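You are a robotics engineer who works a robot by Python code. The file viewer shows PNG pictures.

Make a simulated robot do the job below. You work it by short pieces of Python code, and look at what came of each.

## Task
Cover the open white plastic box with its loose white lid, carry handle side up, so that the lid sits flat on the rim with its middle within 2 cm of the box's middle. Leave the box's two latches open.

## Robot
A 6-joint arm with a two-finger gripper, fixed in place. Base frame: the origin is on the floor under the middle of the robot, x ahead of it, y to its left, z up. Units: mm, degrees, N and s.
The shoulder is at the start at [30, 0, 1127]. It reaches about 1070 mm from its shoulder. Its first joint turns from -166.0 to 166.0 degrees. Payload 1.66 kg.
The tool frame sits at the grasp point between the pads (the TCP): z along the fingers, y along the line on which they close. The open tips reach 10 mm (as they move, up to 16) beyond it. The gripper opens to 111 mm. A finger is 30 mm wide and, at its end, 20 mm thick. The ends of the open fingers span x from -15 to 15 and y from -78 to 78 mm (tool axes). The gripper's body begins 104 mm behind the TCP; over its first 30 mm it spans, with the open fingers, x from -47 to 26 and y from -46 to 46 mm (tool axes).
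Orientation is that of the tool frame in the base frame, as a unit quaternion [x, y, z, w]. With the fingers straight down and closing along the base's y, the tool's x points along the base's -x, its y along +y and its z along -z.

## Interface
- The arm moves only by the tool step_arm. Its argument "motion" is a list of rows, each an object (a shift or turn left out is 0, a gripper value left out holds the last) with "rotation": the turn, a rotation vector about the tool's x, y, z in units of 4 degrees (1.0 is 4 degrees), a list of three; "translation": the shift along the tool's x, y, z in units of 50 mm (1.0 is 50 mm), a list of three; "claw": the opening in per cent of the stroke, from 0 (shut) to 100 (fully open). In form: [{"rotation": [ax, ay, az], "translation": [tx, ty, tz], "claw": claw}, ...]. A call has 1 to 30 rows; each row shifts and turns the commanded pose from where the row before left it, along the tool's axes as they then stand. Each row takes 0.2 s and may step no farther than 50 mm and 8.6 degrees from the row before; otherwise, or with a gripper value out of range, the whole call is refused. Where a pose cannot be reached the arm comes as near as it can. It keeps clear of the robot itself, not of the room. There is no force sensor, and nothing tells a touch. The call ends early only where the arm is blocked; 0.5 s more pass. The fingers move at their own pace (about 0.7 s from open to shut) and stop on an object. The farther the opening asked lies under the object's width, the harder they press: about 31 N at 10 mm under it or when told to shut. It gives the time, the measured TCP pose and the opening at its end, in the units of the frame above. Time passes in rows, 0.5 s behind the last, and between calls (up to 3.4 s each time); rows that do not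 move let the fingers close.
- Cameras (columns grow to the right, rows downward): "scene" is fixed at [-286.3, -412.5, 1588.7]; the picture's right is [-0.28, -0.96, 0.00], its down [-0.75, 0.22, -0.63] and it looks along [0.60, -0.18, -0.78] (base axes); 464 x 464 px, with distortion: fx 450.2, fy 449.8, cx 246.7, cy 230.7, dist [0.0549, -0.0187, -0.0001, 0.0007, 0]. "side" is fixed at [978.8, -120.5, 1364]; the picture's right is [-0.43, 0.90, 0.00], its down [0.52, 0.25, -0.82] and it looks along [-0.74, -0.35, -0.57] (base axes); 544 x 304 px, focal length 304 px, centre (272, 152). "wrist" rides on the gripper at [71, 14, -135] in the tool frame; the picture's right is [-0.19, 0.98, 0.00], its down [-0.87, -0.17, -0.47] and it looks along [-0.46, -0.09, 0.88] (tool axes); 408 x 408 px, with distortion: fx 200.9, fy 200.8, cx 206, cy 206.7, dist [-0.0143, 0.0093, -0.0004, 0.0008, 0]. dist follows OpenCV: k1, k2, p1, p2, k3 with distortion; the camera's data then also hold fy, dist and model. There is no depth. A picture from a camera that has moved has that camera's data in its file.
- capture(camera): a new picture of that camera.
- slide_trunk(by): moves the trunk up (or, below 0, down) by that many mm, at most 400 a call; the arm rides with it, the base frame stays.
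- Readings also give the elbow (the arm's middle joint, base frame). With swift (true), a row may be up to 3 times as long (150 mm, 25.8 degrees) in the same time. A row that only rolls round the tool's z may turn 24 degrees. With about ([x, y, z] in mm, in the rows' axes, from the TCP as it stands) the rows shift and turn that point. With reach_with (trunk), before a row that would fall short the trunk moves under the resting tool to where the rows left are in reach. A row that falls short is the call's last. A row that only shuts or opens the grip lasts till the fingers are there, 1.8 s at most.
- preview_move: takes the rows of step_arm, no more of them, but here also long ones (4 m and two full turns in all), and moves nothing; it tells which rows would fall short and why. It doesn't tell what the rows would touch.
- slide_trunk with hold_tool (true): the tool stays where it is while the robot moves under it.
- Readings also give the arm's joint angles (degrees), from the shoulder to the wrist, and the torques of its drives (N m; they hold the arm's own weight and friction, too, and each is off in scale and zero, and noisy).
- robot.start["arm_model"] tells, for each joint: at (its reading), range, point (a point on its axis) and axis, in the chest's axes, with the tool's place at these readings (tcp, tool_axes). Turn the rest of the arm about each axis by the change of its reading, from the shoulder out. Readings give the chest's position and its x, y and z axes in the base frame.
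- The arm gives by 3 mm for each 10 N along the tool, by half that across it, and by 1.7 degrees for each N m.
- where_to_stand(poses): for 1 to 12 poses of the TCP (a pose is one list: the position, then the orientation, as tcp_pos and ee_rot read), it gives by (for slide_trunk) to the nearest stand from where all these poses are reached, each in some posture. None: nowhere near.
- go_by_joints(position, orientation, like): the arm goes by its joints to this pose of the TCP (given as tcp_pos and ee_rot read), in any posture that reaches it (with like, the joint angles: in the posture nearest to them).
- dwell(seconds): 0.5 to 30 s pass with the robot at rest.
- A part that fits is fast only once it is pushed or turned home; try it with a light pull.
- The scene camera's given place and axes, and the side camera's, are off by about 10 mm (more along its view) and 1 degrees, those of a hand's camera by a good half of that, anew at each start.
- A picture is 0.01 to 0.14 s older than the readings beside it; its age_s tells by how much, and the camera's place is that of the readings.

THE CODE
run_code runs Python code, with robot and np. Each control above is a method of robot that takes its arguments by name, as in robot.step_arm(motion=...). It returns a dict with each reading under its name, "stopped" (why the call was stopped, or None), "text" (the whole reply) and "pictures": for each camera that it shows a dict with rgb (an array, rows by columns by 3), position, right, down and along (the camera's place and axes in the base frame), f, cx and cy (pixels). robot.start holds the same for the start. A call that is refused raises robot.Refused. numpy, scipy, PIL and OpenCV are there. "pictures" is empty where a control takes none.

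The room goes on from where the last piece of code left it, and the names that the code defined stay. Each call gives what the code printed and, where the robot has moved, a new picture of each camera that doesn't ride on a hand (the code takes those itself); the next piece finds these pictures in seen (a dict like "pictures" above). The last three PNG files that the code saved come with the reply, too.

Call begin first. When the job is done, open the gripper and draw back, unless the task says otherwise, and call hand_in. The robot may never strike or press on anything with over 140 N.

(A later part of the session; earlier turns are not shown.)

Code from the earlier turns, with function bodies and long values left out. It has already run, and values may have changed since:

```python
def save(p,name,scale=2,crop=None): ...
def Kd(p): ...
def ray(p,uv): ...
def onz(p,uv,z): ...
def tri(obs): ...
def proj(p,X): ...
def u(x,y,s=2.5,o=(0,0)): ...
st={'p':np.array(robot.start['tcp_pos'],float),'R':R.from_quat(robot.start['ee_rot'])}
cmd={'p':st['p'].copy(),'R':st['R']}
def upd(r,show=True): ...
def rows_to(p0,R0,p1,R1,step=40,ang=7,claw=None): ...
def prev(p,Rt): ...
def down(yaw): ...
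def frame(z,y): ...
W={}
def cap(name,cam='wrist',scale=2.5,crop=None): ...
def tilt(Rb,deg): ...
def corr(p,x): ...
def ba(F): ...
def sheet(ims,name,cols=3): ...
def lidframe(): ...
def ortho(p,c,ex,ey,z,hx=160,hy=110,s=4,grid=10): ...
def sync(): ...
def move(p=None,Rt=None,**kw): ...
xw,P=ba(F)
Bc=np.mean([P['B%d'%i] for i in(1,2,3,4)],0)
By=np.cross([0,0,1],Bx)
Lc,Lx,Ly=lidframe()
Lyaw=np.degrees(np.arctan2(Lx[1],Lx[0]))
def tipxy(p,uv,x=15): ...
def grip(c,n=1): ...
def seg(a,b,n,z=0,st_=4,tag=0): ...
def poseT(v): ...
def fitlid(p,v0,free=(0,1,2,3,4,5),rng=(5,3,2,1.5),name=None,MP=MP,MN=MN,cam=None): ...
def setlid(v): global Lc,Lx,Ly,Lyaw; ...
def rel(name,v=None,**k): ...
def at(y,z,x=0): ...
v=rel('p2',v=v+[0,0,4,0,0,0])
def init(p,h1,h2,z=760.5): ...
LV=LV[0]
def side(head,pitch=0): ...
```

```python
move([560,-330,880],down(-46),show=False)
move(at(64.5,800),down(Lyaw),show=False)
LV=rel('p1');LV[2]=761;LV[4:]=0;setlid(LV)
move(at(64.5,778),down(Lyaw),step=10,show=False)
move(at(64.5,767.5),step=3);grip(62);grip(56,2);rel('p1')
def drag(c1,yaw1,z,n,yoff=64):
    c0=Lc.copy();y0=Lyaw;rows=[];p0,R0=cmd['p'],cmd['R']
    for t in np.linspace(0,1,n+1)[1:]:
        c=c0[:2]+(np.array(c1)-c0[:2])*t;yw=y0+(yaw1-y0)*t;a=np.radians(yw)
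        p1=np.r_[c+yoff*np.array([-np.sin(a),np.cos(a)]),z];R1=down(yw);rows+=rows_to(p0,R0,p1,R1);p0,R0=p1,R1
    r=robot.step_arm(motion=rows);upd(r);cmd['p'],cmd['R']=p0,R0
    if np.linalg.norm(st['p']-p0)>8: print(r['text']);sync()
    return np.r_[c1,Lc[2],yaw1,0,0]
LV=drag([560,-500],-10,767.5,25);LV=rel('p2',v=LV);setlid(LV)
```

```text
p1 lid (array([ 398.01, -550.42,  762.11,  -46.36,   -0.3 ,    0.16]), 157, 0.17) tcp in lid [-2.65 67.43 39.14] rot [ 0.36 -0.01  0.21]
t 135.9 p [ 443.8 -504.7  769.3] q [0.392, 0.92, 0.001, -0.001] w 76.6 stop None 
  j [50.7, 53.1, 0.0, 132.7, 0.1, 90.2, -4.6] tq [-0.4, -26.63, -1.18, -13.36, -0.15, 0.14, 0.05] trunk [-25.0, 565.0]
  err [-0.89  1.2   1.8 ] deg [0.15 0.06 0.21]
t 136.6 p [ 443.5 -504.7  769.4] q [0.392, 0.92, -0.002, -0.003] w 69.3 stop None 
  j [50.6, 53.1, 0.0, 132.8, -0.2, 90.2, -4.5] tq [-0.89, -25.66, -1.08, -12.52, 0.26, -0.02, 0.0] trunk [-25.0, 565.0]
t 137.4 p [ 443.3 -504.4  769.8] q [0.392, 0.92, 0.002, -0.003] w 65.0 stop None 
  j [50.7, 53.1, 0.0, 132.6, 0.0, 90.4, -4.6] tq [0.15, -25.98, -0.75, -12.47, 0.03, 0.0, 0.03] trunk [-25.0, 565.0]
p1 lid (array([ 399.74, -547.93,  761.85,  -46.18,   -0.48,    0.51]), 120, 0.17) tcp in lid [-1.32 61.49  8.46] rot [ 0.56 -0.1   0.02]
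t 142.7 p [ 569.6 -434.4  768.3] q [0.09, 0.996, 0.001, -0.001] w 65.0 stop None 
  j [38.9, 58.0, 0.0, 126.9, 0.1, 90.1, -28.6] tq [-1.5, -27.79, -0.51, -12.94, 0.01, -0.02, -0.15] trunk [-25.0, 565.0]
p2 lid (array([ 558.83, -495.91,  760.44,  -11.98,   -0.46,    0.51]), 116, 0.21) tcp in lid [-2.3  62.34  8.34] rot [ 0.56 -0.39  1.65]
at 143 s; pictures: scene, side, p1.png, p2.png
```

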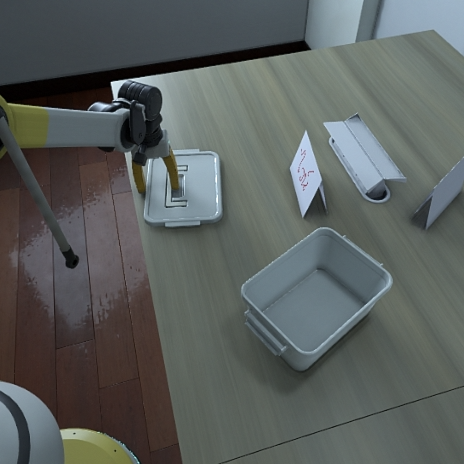

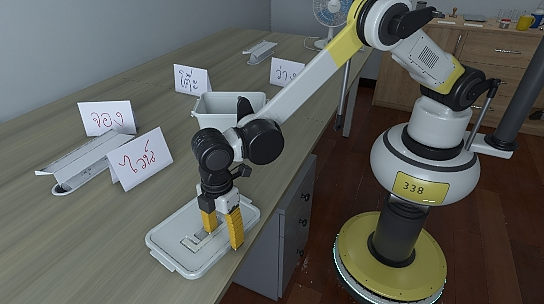

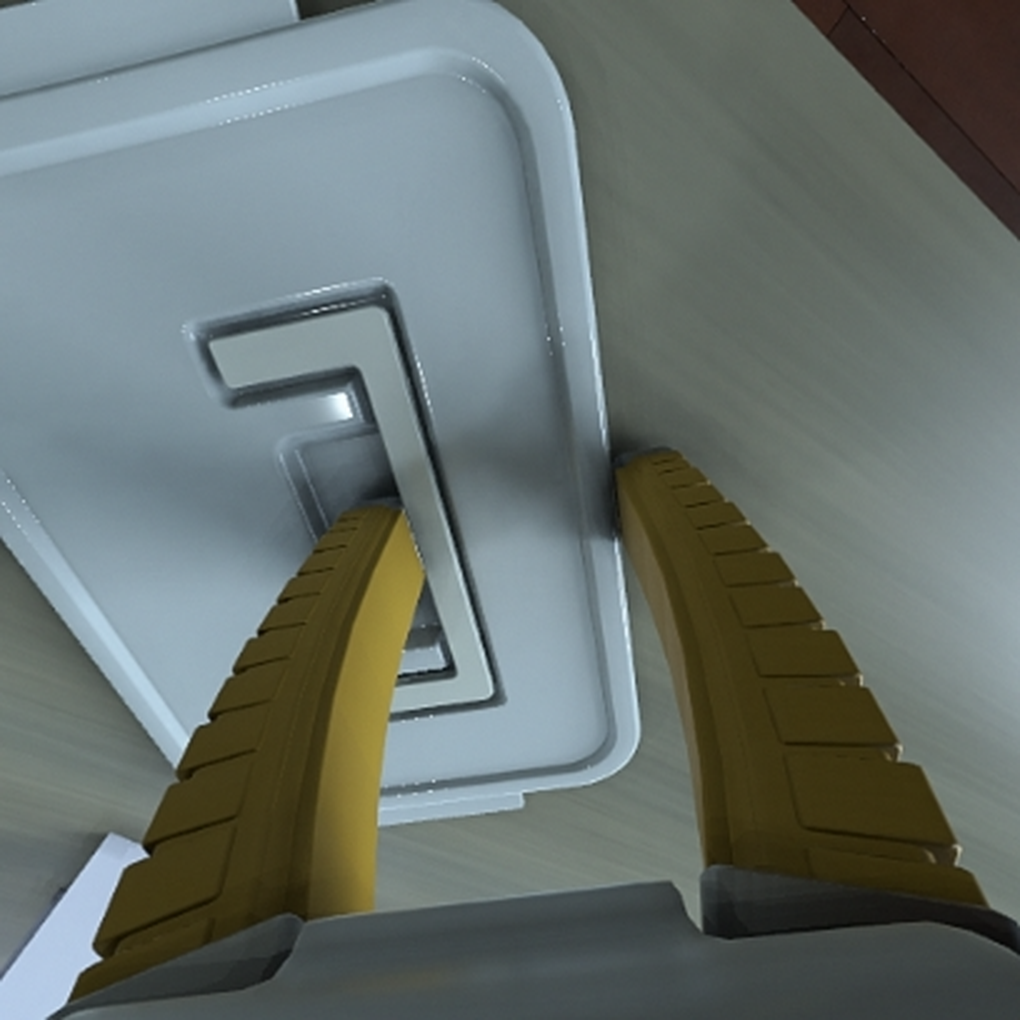

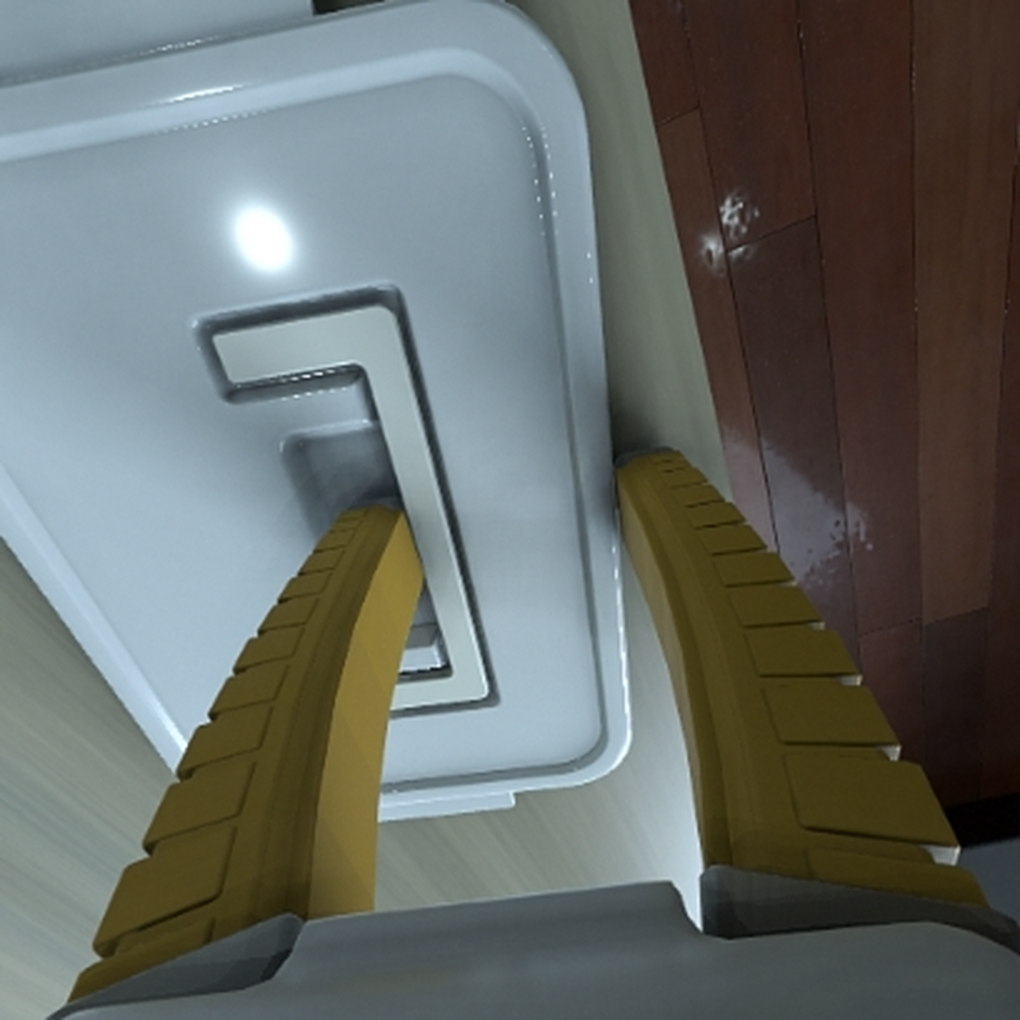

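```python
LV=drag([620,-414.5],1.2,767.5,18);LV=rel('p2',v=LV);setlid(LV)
grip(68,2)
move(cmd['p']+[0,0,12],step=4,show=False);LV=rel('p1',v=LV)
move(cmd['p']+[0,0,60],step=20,show=False);LV=rel('p3',v=LV)
```

```text
t 146.6 p [ 616.7 -349.9  768.8] q [-0.006, 1.0, 0.0, 0.0] w 65.0 stop None 
  j [30.7, 56.7, 0.0, 128.5, -0.1, 90.0, -31.6] tq [-0.08, -26.93, -0.61, -13.82, 0.08, 0.11, 0.04] trunk [-25.0, 565.0]
p2 lid (array([ 618.73, -411.61,  760.41,   -0.34,   -0.06,    0.41]), 118, 0.26) tcp in lid [-2.45 61.69  8.45] rot [ 0.06 -0.41  1.02]
t 147.6 p [ 616.7 -350.   768.8] q [-0.011, 1.0, 0.0, 0.0] w 75.8 stop None 
  j [30.7, 56.6, 0.0, 128.5, 0.0, 90.0, -32.1] tq [-0.03, -28.41, -0.56, -14.61, -0.13, -0.03, 0.0] trunk [-25.0, 565.0]
p1 lid (array([ 619.84, -412.6 ,  761.12,    0.07,    0.17,    0.12]), 137, 0.27) tcp in lid [-1.8  63.36 18.79] rot [-0.17 -0.12  1.19]
p3 lid (array([ 620.66, -412.01,  761.29,    0.09,    0.05,    0.27]), 161, 0.2) tcp in lid [-4.15 62.39 81.14] rot [-0.05 -0.27  1.17]
at 150 s; pictures: scene, side, p2.png, p1.png, p3.png
```

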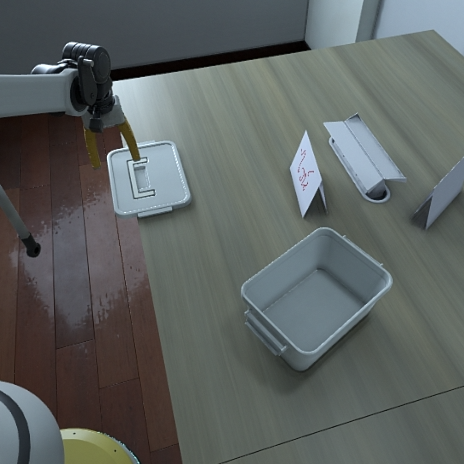

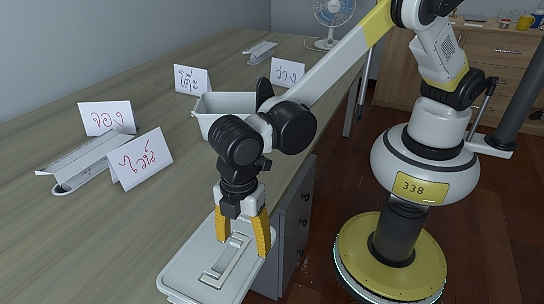

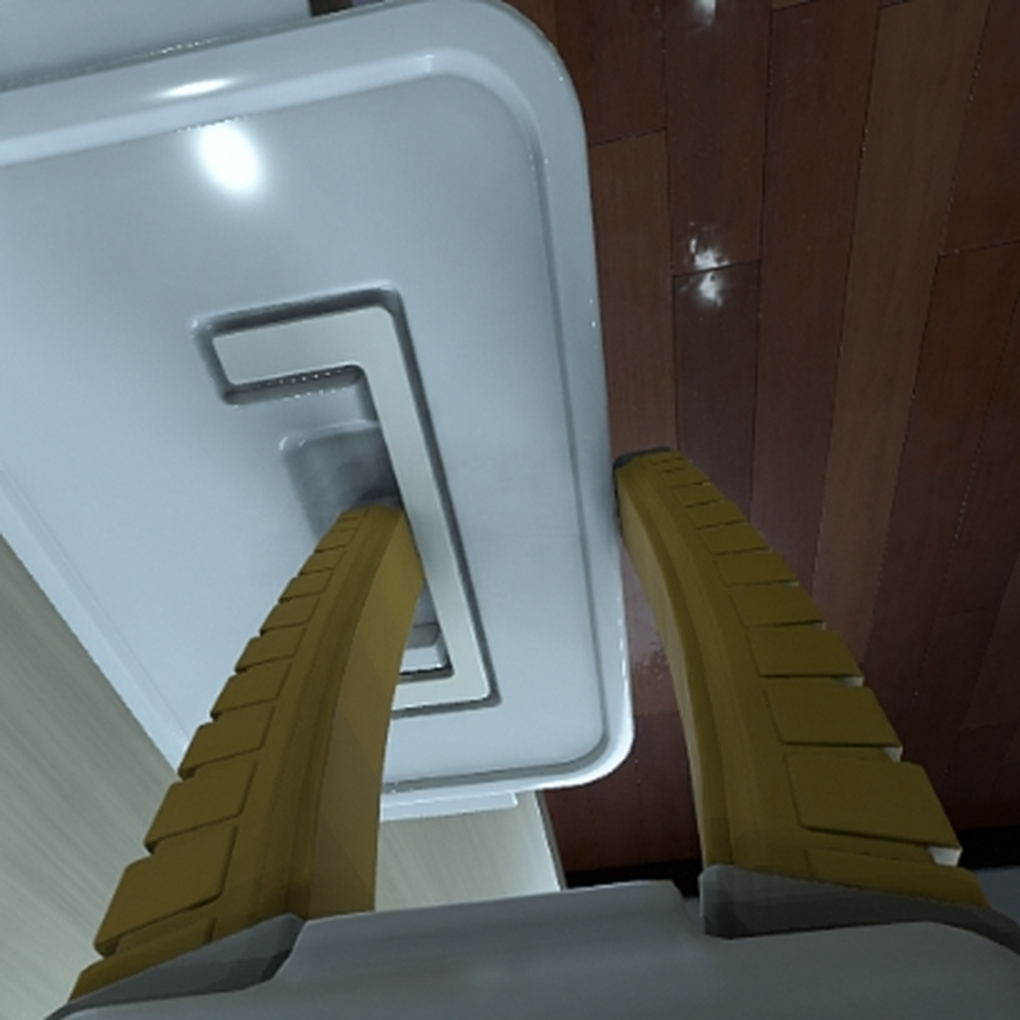

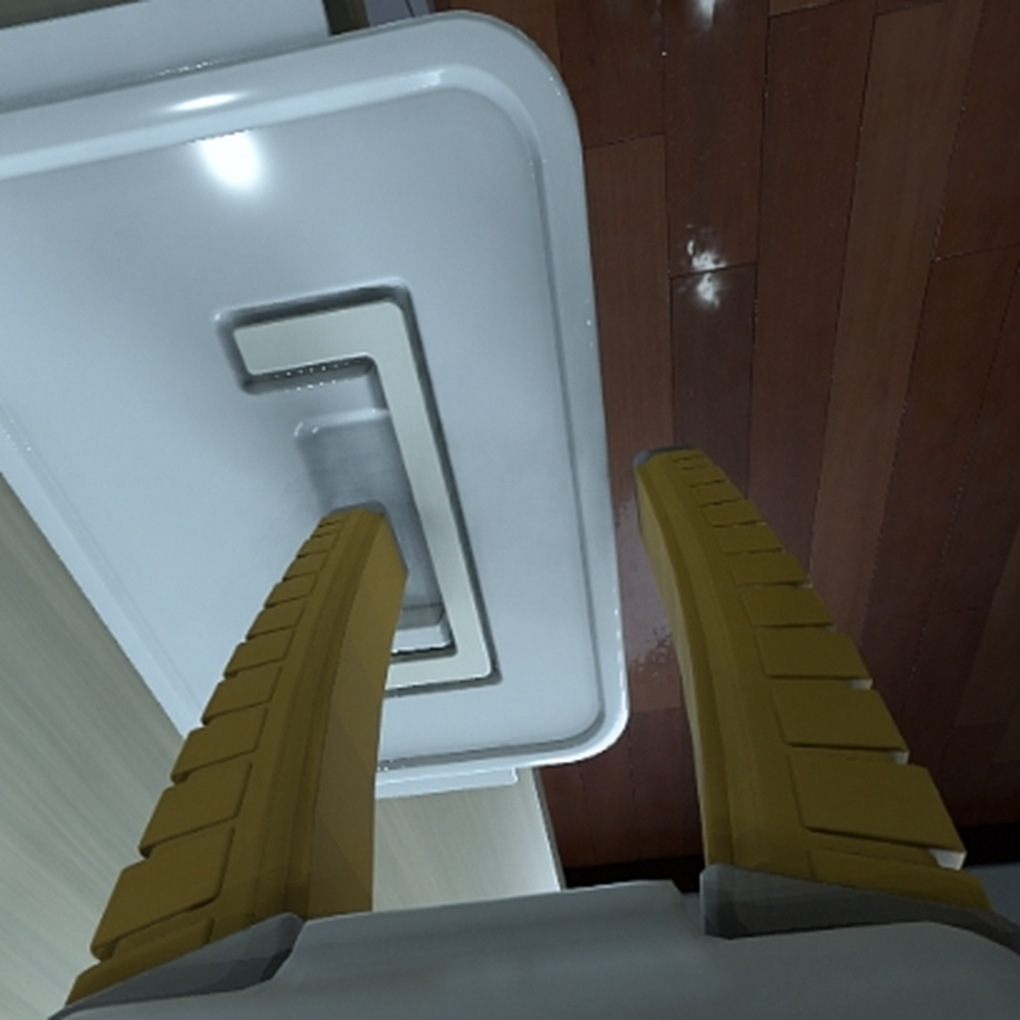

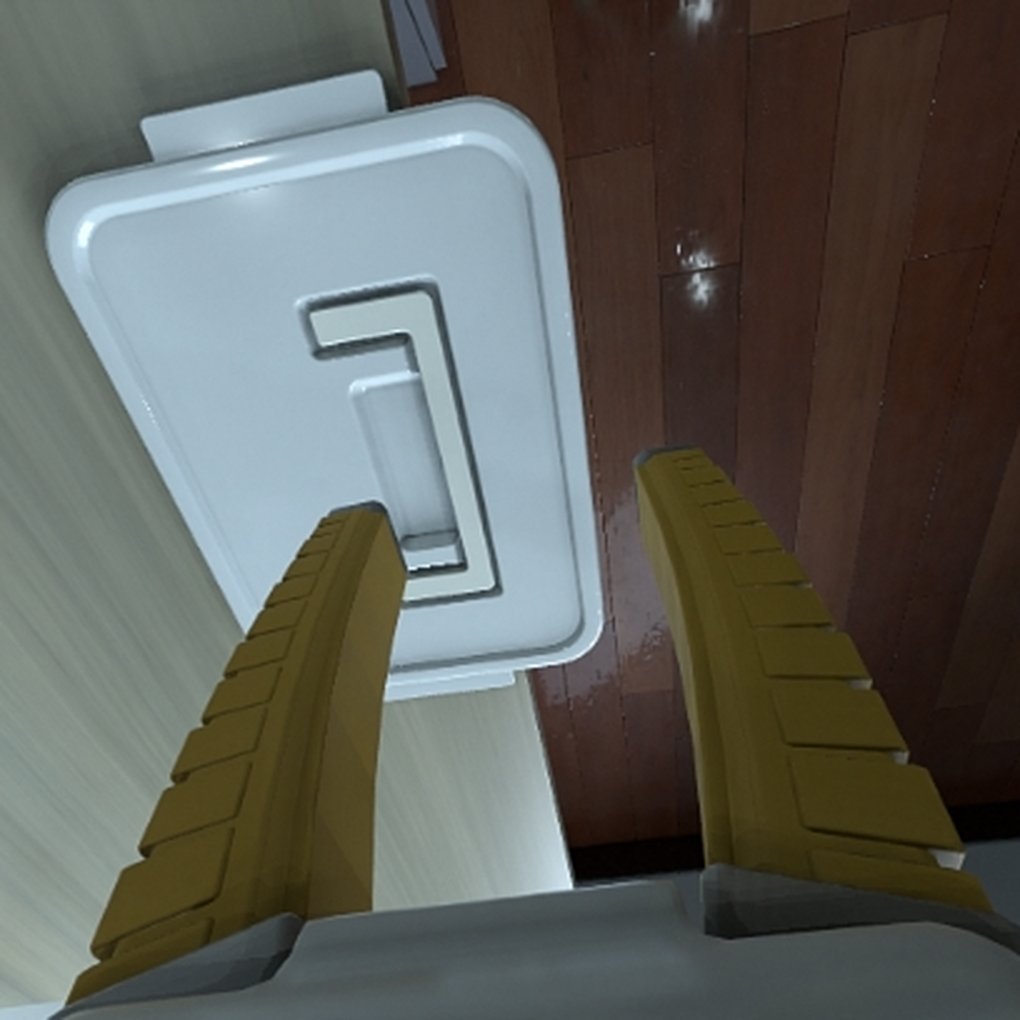

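```python
LV=np.array([620.3,-412.3,761,0,0,0.]);setlid(LV)
move([620,-250,850],down(0),claw=45,show=False)
r=robot.slide_trunk(by=-20,hold_tool=True);upd(r)
prev([620,-260,820],side(-90))
move([620,-260,820],side(-90))
prev([620,-270,759],side(-90))
move([620,-270,759],side(-90),step=20)
cap('q1');cap('s1','scene',5,(20,100,220,260));cap('s2','side',4,(140,150,400,304))
```

```text
t 151.8 p [ 618.3 -246.8  851.1] q [0.0, 1.0, 0.003, -0.002] w 50.0 stop None 
  j [22.8, 41.8, 0.0, 122.7, 0.2, 90.3, -22.8] tq [0.03, -24.64, -0.63, -15.28, -0.09, -0.11, -0.02] trunk [-5.0, 585.0]
every row is in reach
t 154.9 p [ 619.3 -257.2  821.6] q [0.001, 0.709, -0.705, -0.001] w 50.0 stop None 
  j [0.7, 69.5, 0.0, 156.3, -89.6, 89.5, 0.0] tq [0.44, -26.85, -0.87, -8.57, -1.33, 0.11, 0.04] trunk [-5.0, 585.0]
  err [-0.7  2.8  1.6] deg [ 0.32  0.   -0.16]
every row is in reach
t 156.1 p [ 618.7 -266.1  760.2] q [0.001, 0.709, -0.705, -0.003] w 50.0 stop None 
  j [1.7, 78.5, 0.0, 159.2, -89.7, 88.6, -0.1] tq [0.43, -27.46, -0.81, -8.09, -1.29, -0.15, -0.01] trunk [-5.0, 585.0]
  err [-1.3  3.9  1.2] deg [ 0.32  0.16 -0.32]
at 156 s; pictures: scene, side, q1.png, s1.png, s2.png
```

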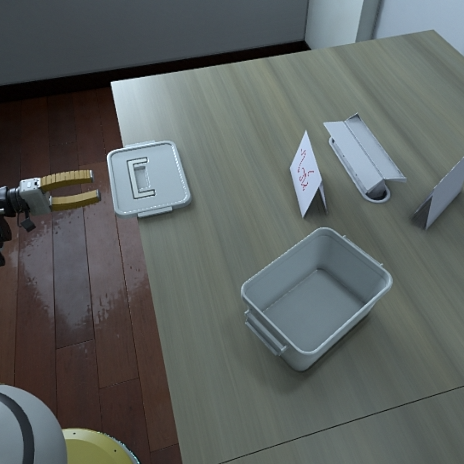

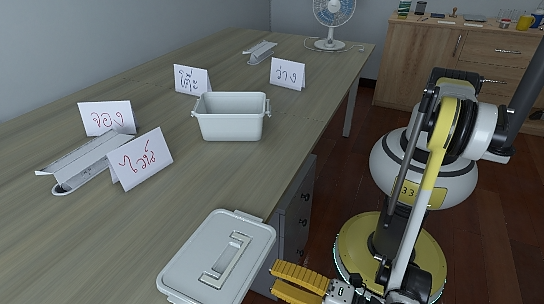

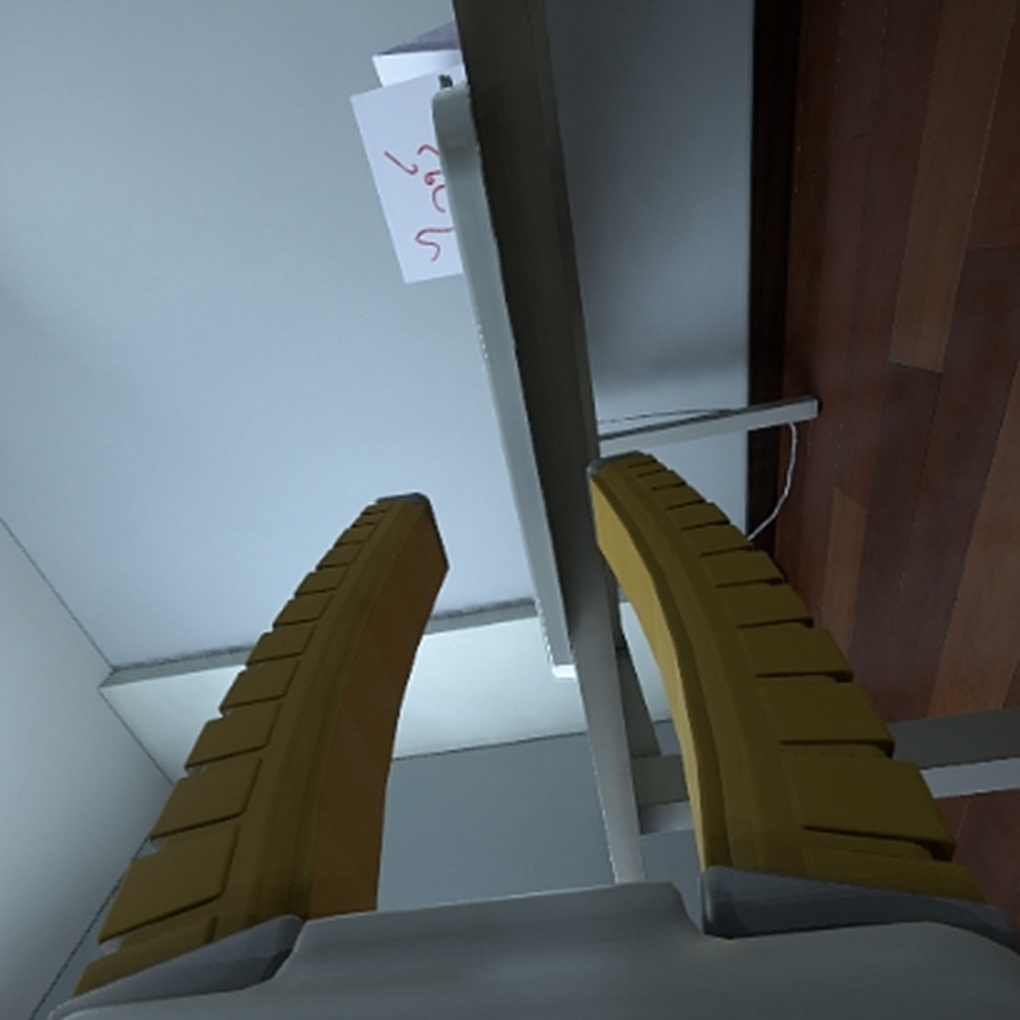

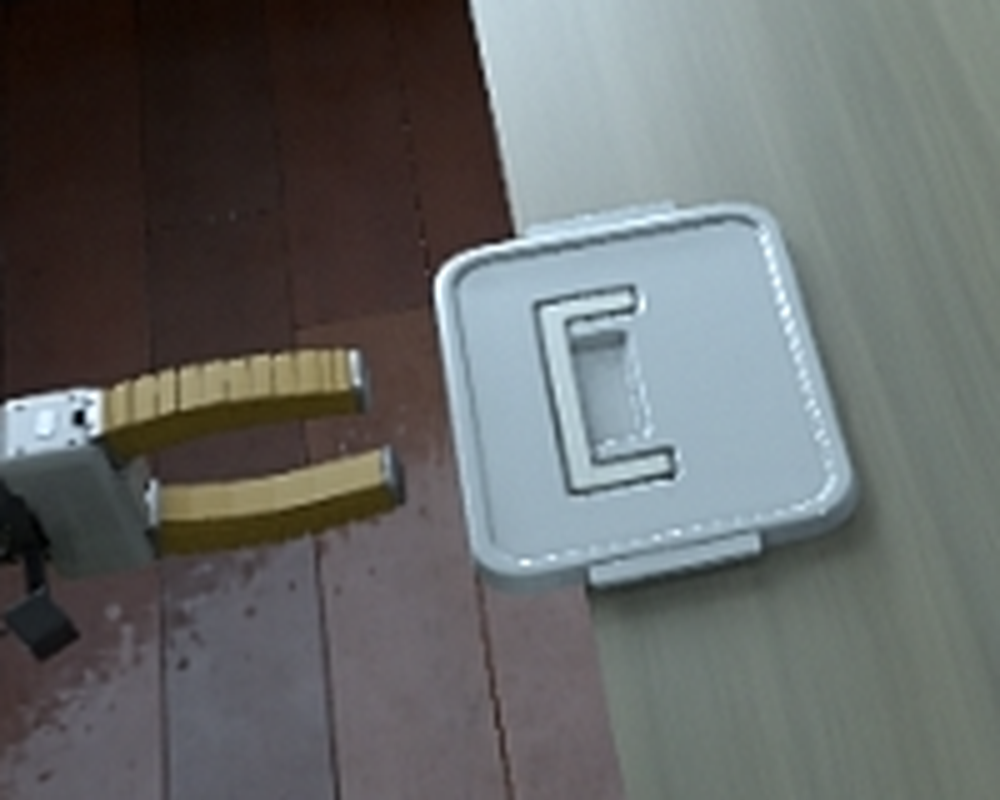

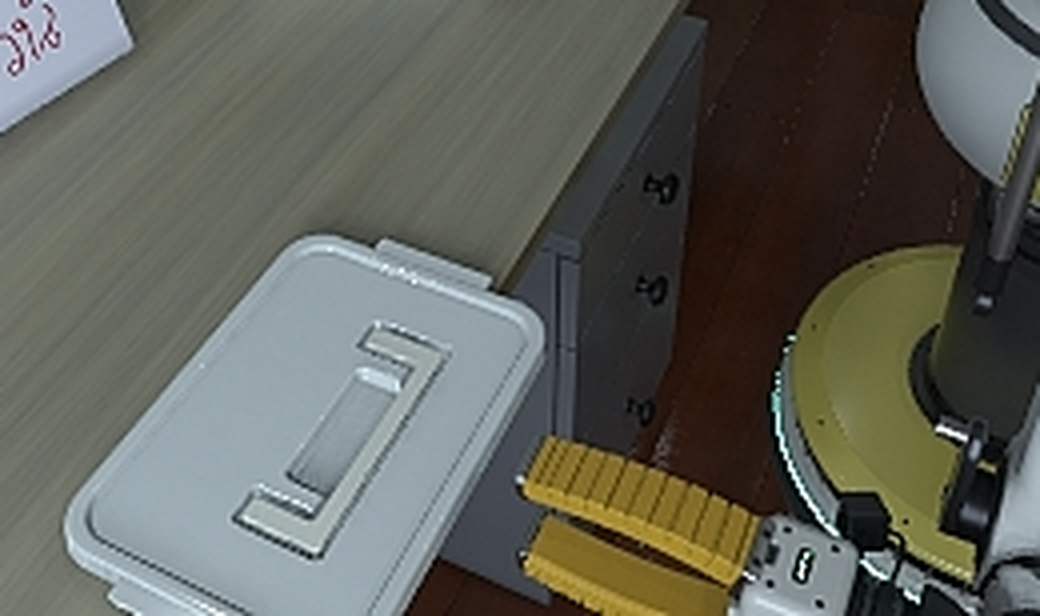

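```python
q=corr(W['q1'],xw)
def ony(p,uv,y):
    o,v=ray(p,uv);return o+v*(y-o[1])/v[1]
for uv in[(484,355),(517,355),(525,560),(558,560)]: print(ony(q,u(*uv),-316.5))
cmd['p']=cmd['p']+[-1,3,1.2]
move([620,-300,759],step=15)
move([620,-334.3,759],step=8)
cap('q2')
grip(20);grip(8);grip(0,3)
cap('q3');cap('s2','side',5,(140,170,340,304))
```

```text
[ 572.77 -316.5   762.1 ]
[ 574.92 -316.5   750.68]
[ 658.94 -316.5   762.68]
[ 661.62 -316.5   748.77]
t 157.1 p [ 619.6 -300.6  759.1] q [0.002, 0.709, -0.705, -0.001] w 50.0 stop None 
  j [4.9, 78.7, 0.0, 158.6, -89.6, 85.4, -0.1] tq [-0.57, -27.67, -0.61, -8.06, -1.16, -0.11, 0.02] trunk [-5.0, 585.0]
  err [-0.4 -0.6  0.1] deg [ 0.32 -0.08 -0.24]
t 158.7 p [ 618.5 -332.4  759.2] q [0.001, 0.71, -0.705, -0.001] w 50.0 stop None 
  j [8.1, 78.8, 0.0, 158.1, -89.5, 82.2, -0.1] tq [-0.12, -27.46, -0.88, -8.9, -1.31, -0.01, -0.02] trunk [-5.0, 585.0]
  err [-1.5  1.9  0.2] deg [ 0.4   0.   -0.16]
t 159.5 p [ 618.4 -332.4  759.3] q [0.001, 0.71, -0.705, -0.001] w 22.8 stop None 
  j [8.1, 78.8, 0.0, 158.1, -89.5, 82.2, -0.1] tq [-0.25, -27.71, -0.74, -8.75, -1.26, -0.03, -0.04] trunk [-5.0, 585.0]
t 160.3 p [ 618.4 -332.4  759.3] q [0.001, 0.71, -0.705, -0.001] w 8.7 stop None 
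  j [8.1, 78.8, 0.0, 158.1, -89.5, 82.2, -0.1] tq [-0.38, -27.26, -0.81, -8.62, -1.29, -0.01, 0.02] trunk [-5.0, 585.0]
t 161.5 p [ 618.5 -332.4  759.1] q [0.001, 0.711, -0.703, -0.002] w 0.8 stop None 
  j [8.1, 78.8, 0.0, 158.1, -89.4, 82.2, -0.1] tq [-0.21, -27.55, -0.86, -8.59, -1.52, 0.04, 0.04] trunk [-5.0, 585.0]
at 162 s; pictures: scene, side, q2.png, q3.png, s2.png
```

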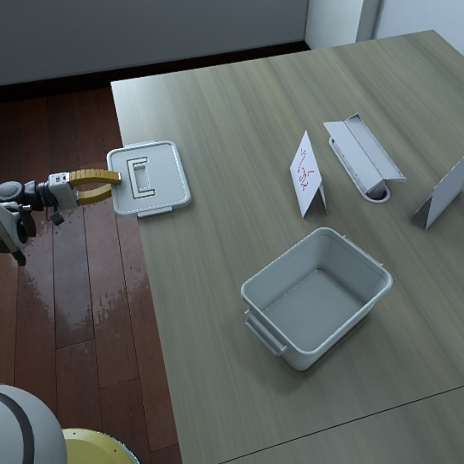

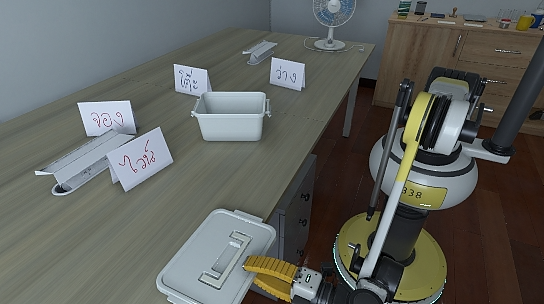

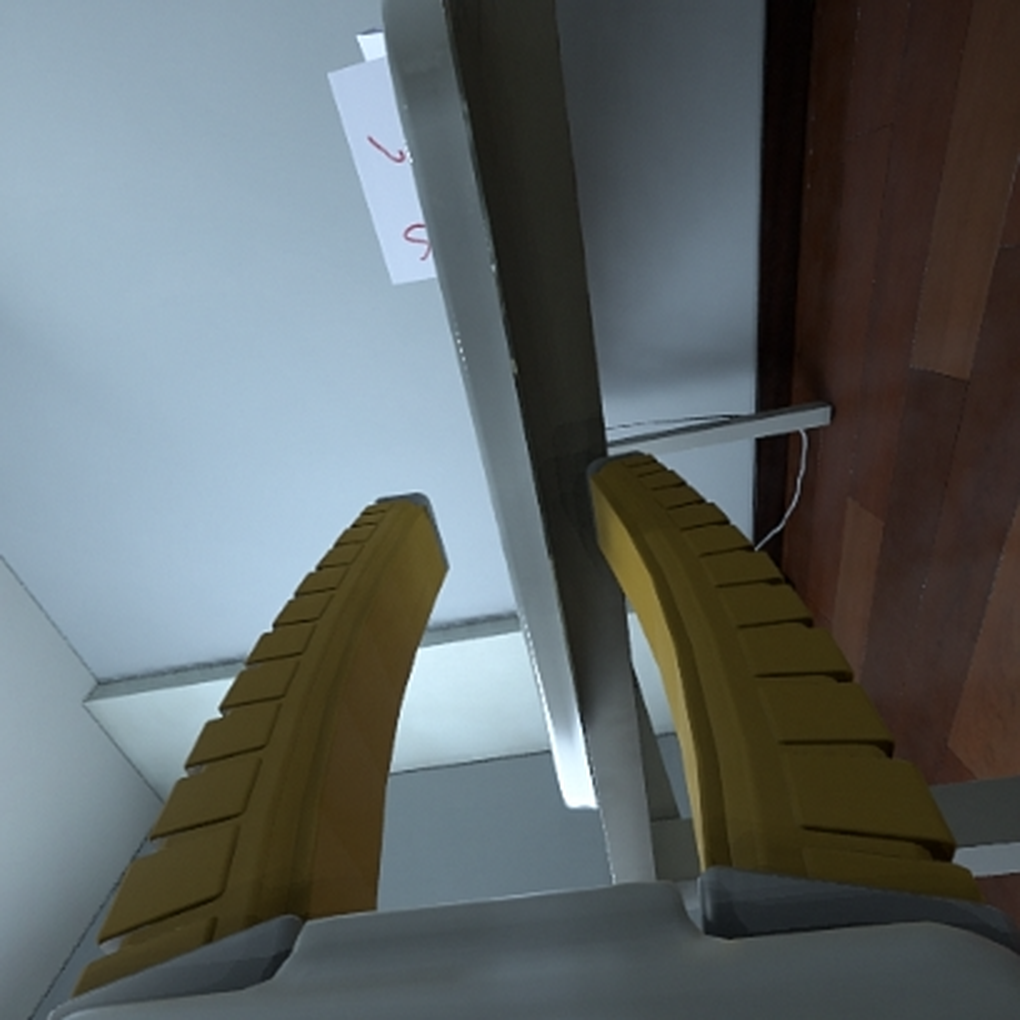

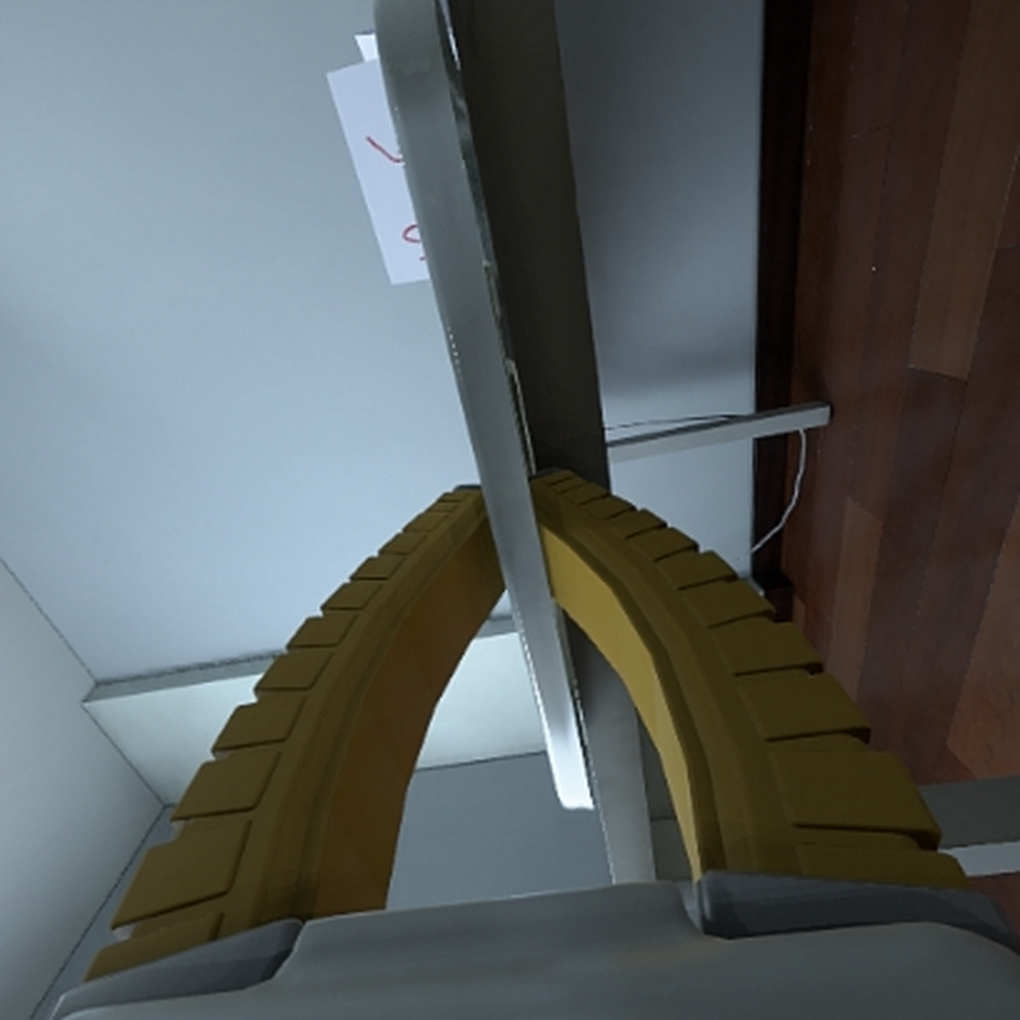

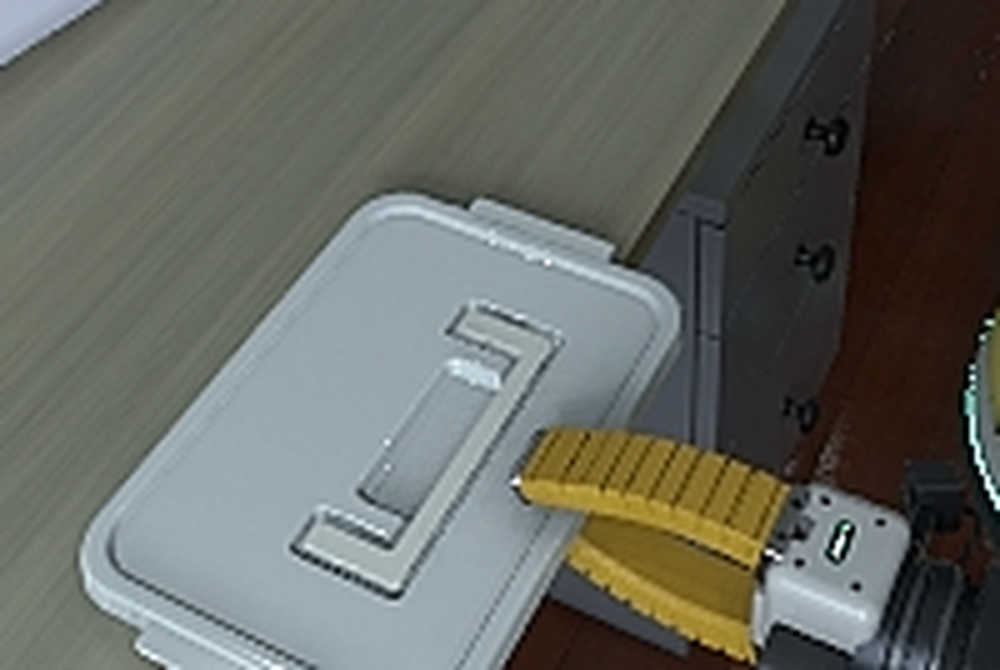

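```python
move([620,-334.3,775],step=4)
cap('q1')
move([620,-340,805],step=6)
cap('q2');upd(robot.dwell(seconds=2));cap('q3');cap('s1','scene',5,(20,100,220,260));
print(np.mean(np.abs(W['q3']['rgb'].astype(int)-W['q2']['rgb']).max(2)>25))
```

```text
t 162.7 p [ 619.4 -332.7  774.7] q [0.001, 0.711, -0.703, -0.002] w 1.2 stop None 
  j [8.1, 76.5, 0.0, 157.5, -89.4, 82.1, -0.1] tq [-0.21, -27.53, -0.76, -8.65, -1.58, -0.06, -0.02] trunk [-5.0, 585.0]
  err [-0.6  1.6 -0.3] deg [ 0.65  0.08 -0.24]
t 164.1 p [ 619.9 -339.9  805.8] q [0.0, 0.71, -0.704, -0.004] w 1.2 stop None 
  j [8.7, 72.5, 0.0, 156.0, -89.6, 81.6, -0.2] tq [0.0, -27.09, -0.66, -8.83, -1.56, -0.11, 0.02] trunk [-5.0, 585.0]
  err [-0.1  0.1  0.8] deg [ 0.49  0.32 -0.32]
t 166.1 p [ 620.1 -339.7  805.6] q [-0.001, 0.709, -0.705, -0.003] w 1.2 stop None 
  j [8.7, 72.6, 0.0, 156.0, -89.7, 81.6, -0.2] tq [0.15, -27.62, -0.83, -8.74, -1.52, -0.06, -0.02] trunk [-5.0, 585.0]
0.002384900038446751
at 166 s; pictures: scene, side, q2.png, q3.png, s1.png
```

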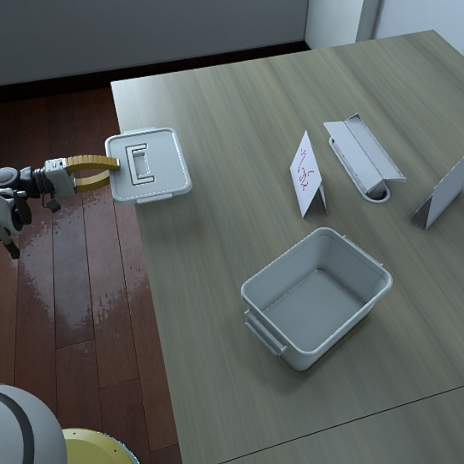

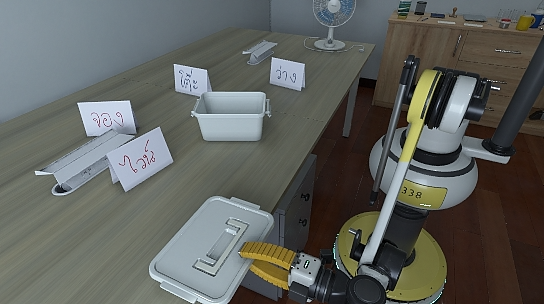

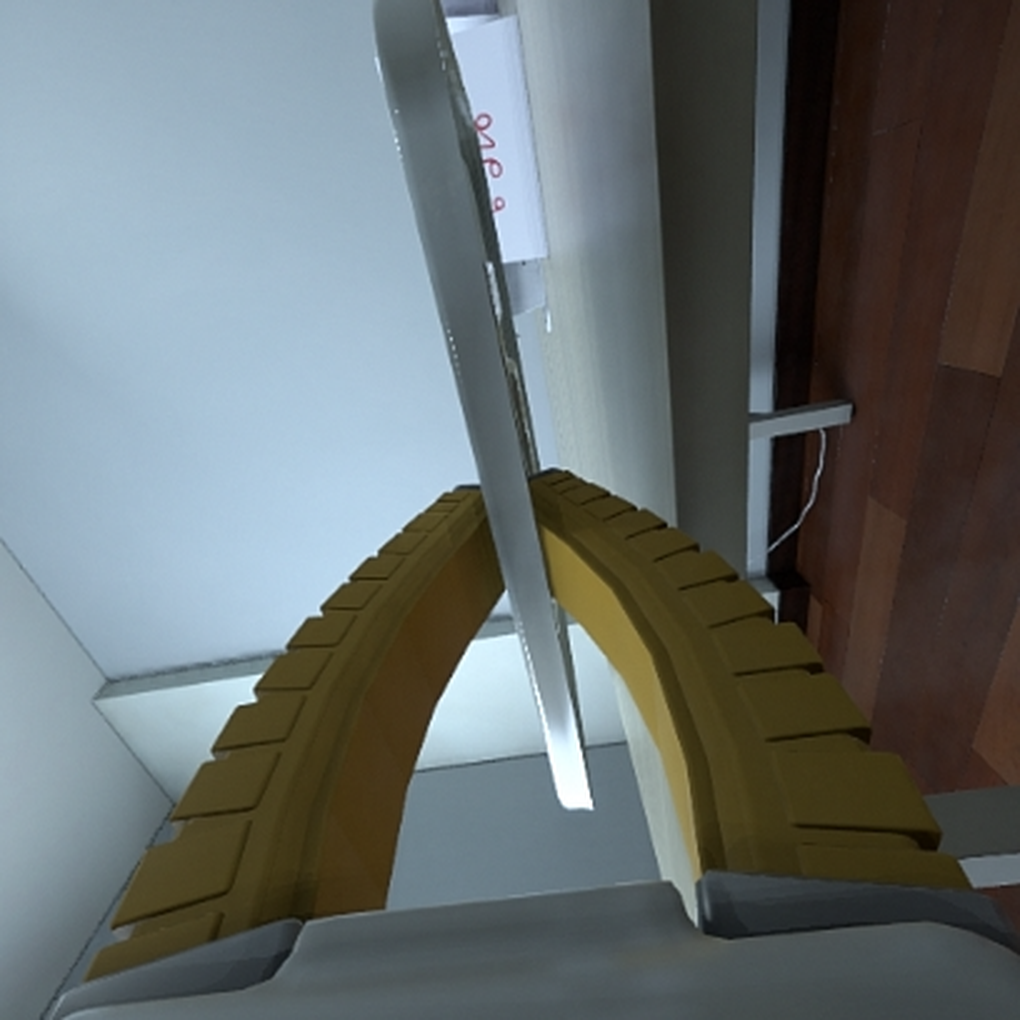

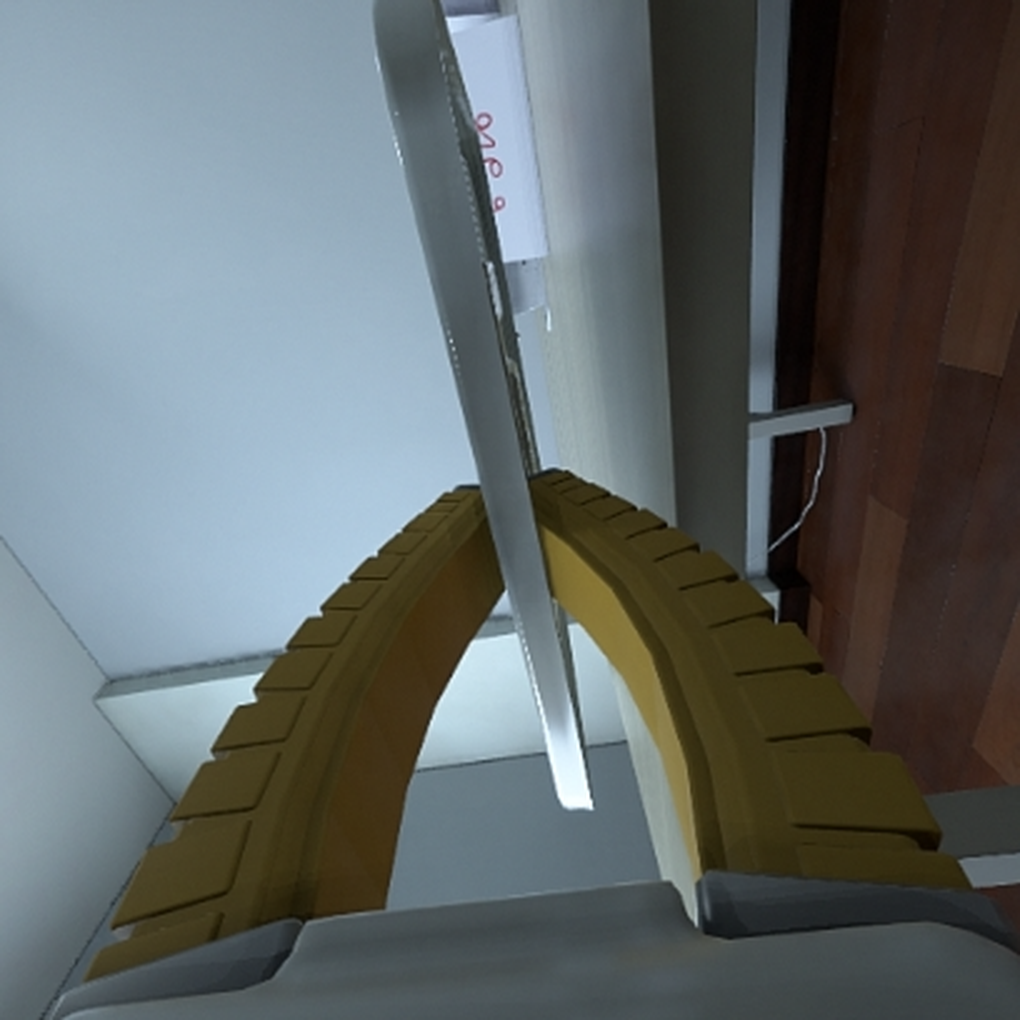

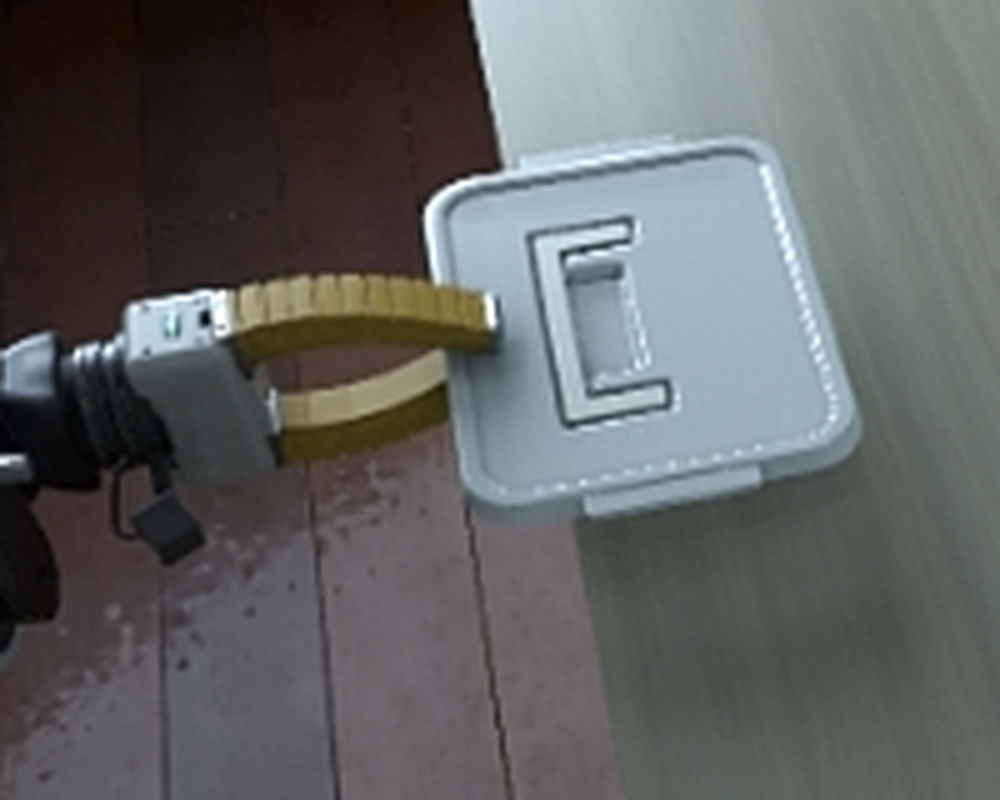

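```python
W['h0']=W['q3']
move([620,-360,920],step=15)
T=Bc+115*By
prev([T[0],T[1],920],side(-155))
move([T[0],T[1],920],side(-155),step=20,ang=3)
cap('q1');cap('s1','scene',4,(160,170,420,400));cap('s2','side',6,(160,60,320,170))
```

```text
t 168.2 p [ 620.7 -360.7  919.7] q [-0.001, 0.709, -0.705, -0.003] w 1.2 stop None 
  j [10.6, 57.3, 0.0, 147.3, -89.7, 79.7, -0.2] tq [0.14, -26.42, -0.78, -11.01, -1.55, -0.05, 0.04] trunk [-5.0, 585.0]
  err [ 0.7 -0.7 -0.3] deg [ 0.32  0.32 -0.16]
every row is in reach
t 173.6 p [ 220.4 -626.5  918.4] q [0.38, 0.598, -0.595, -0.381] w 1.2 stop None 
  j [51.4, 63.5, 0.0, 138.0, -89.8, 103.7, -0.1] tq [0.03, -27.78, -0.43, -12.19, -1.49, 0.0, -0.01] trunk [-5.0, 585.0]
  err [ 1.09 -0.43 -1.6 ] deg [ 0.25 -0.06 -0.07]
at 174 s; pictures: scene, side, q1.png, s1.png, s2.png
```

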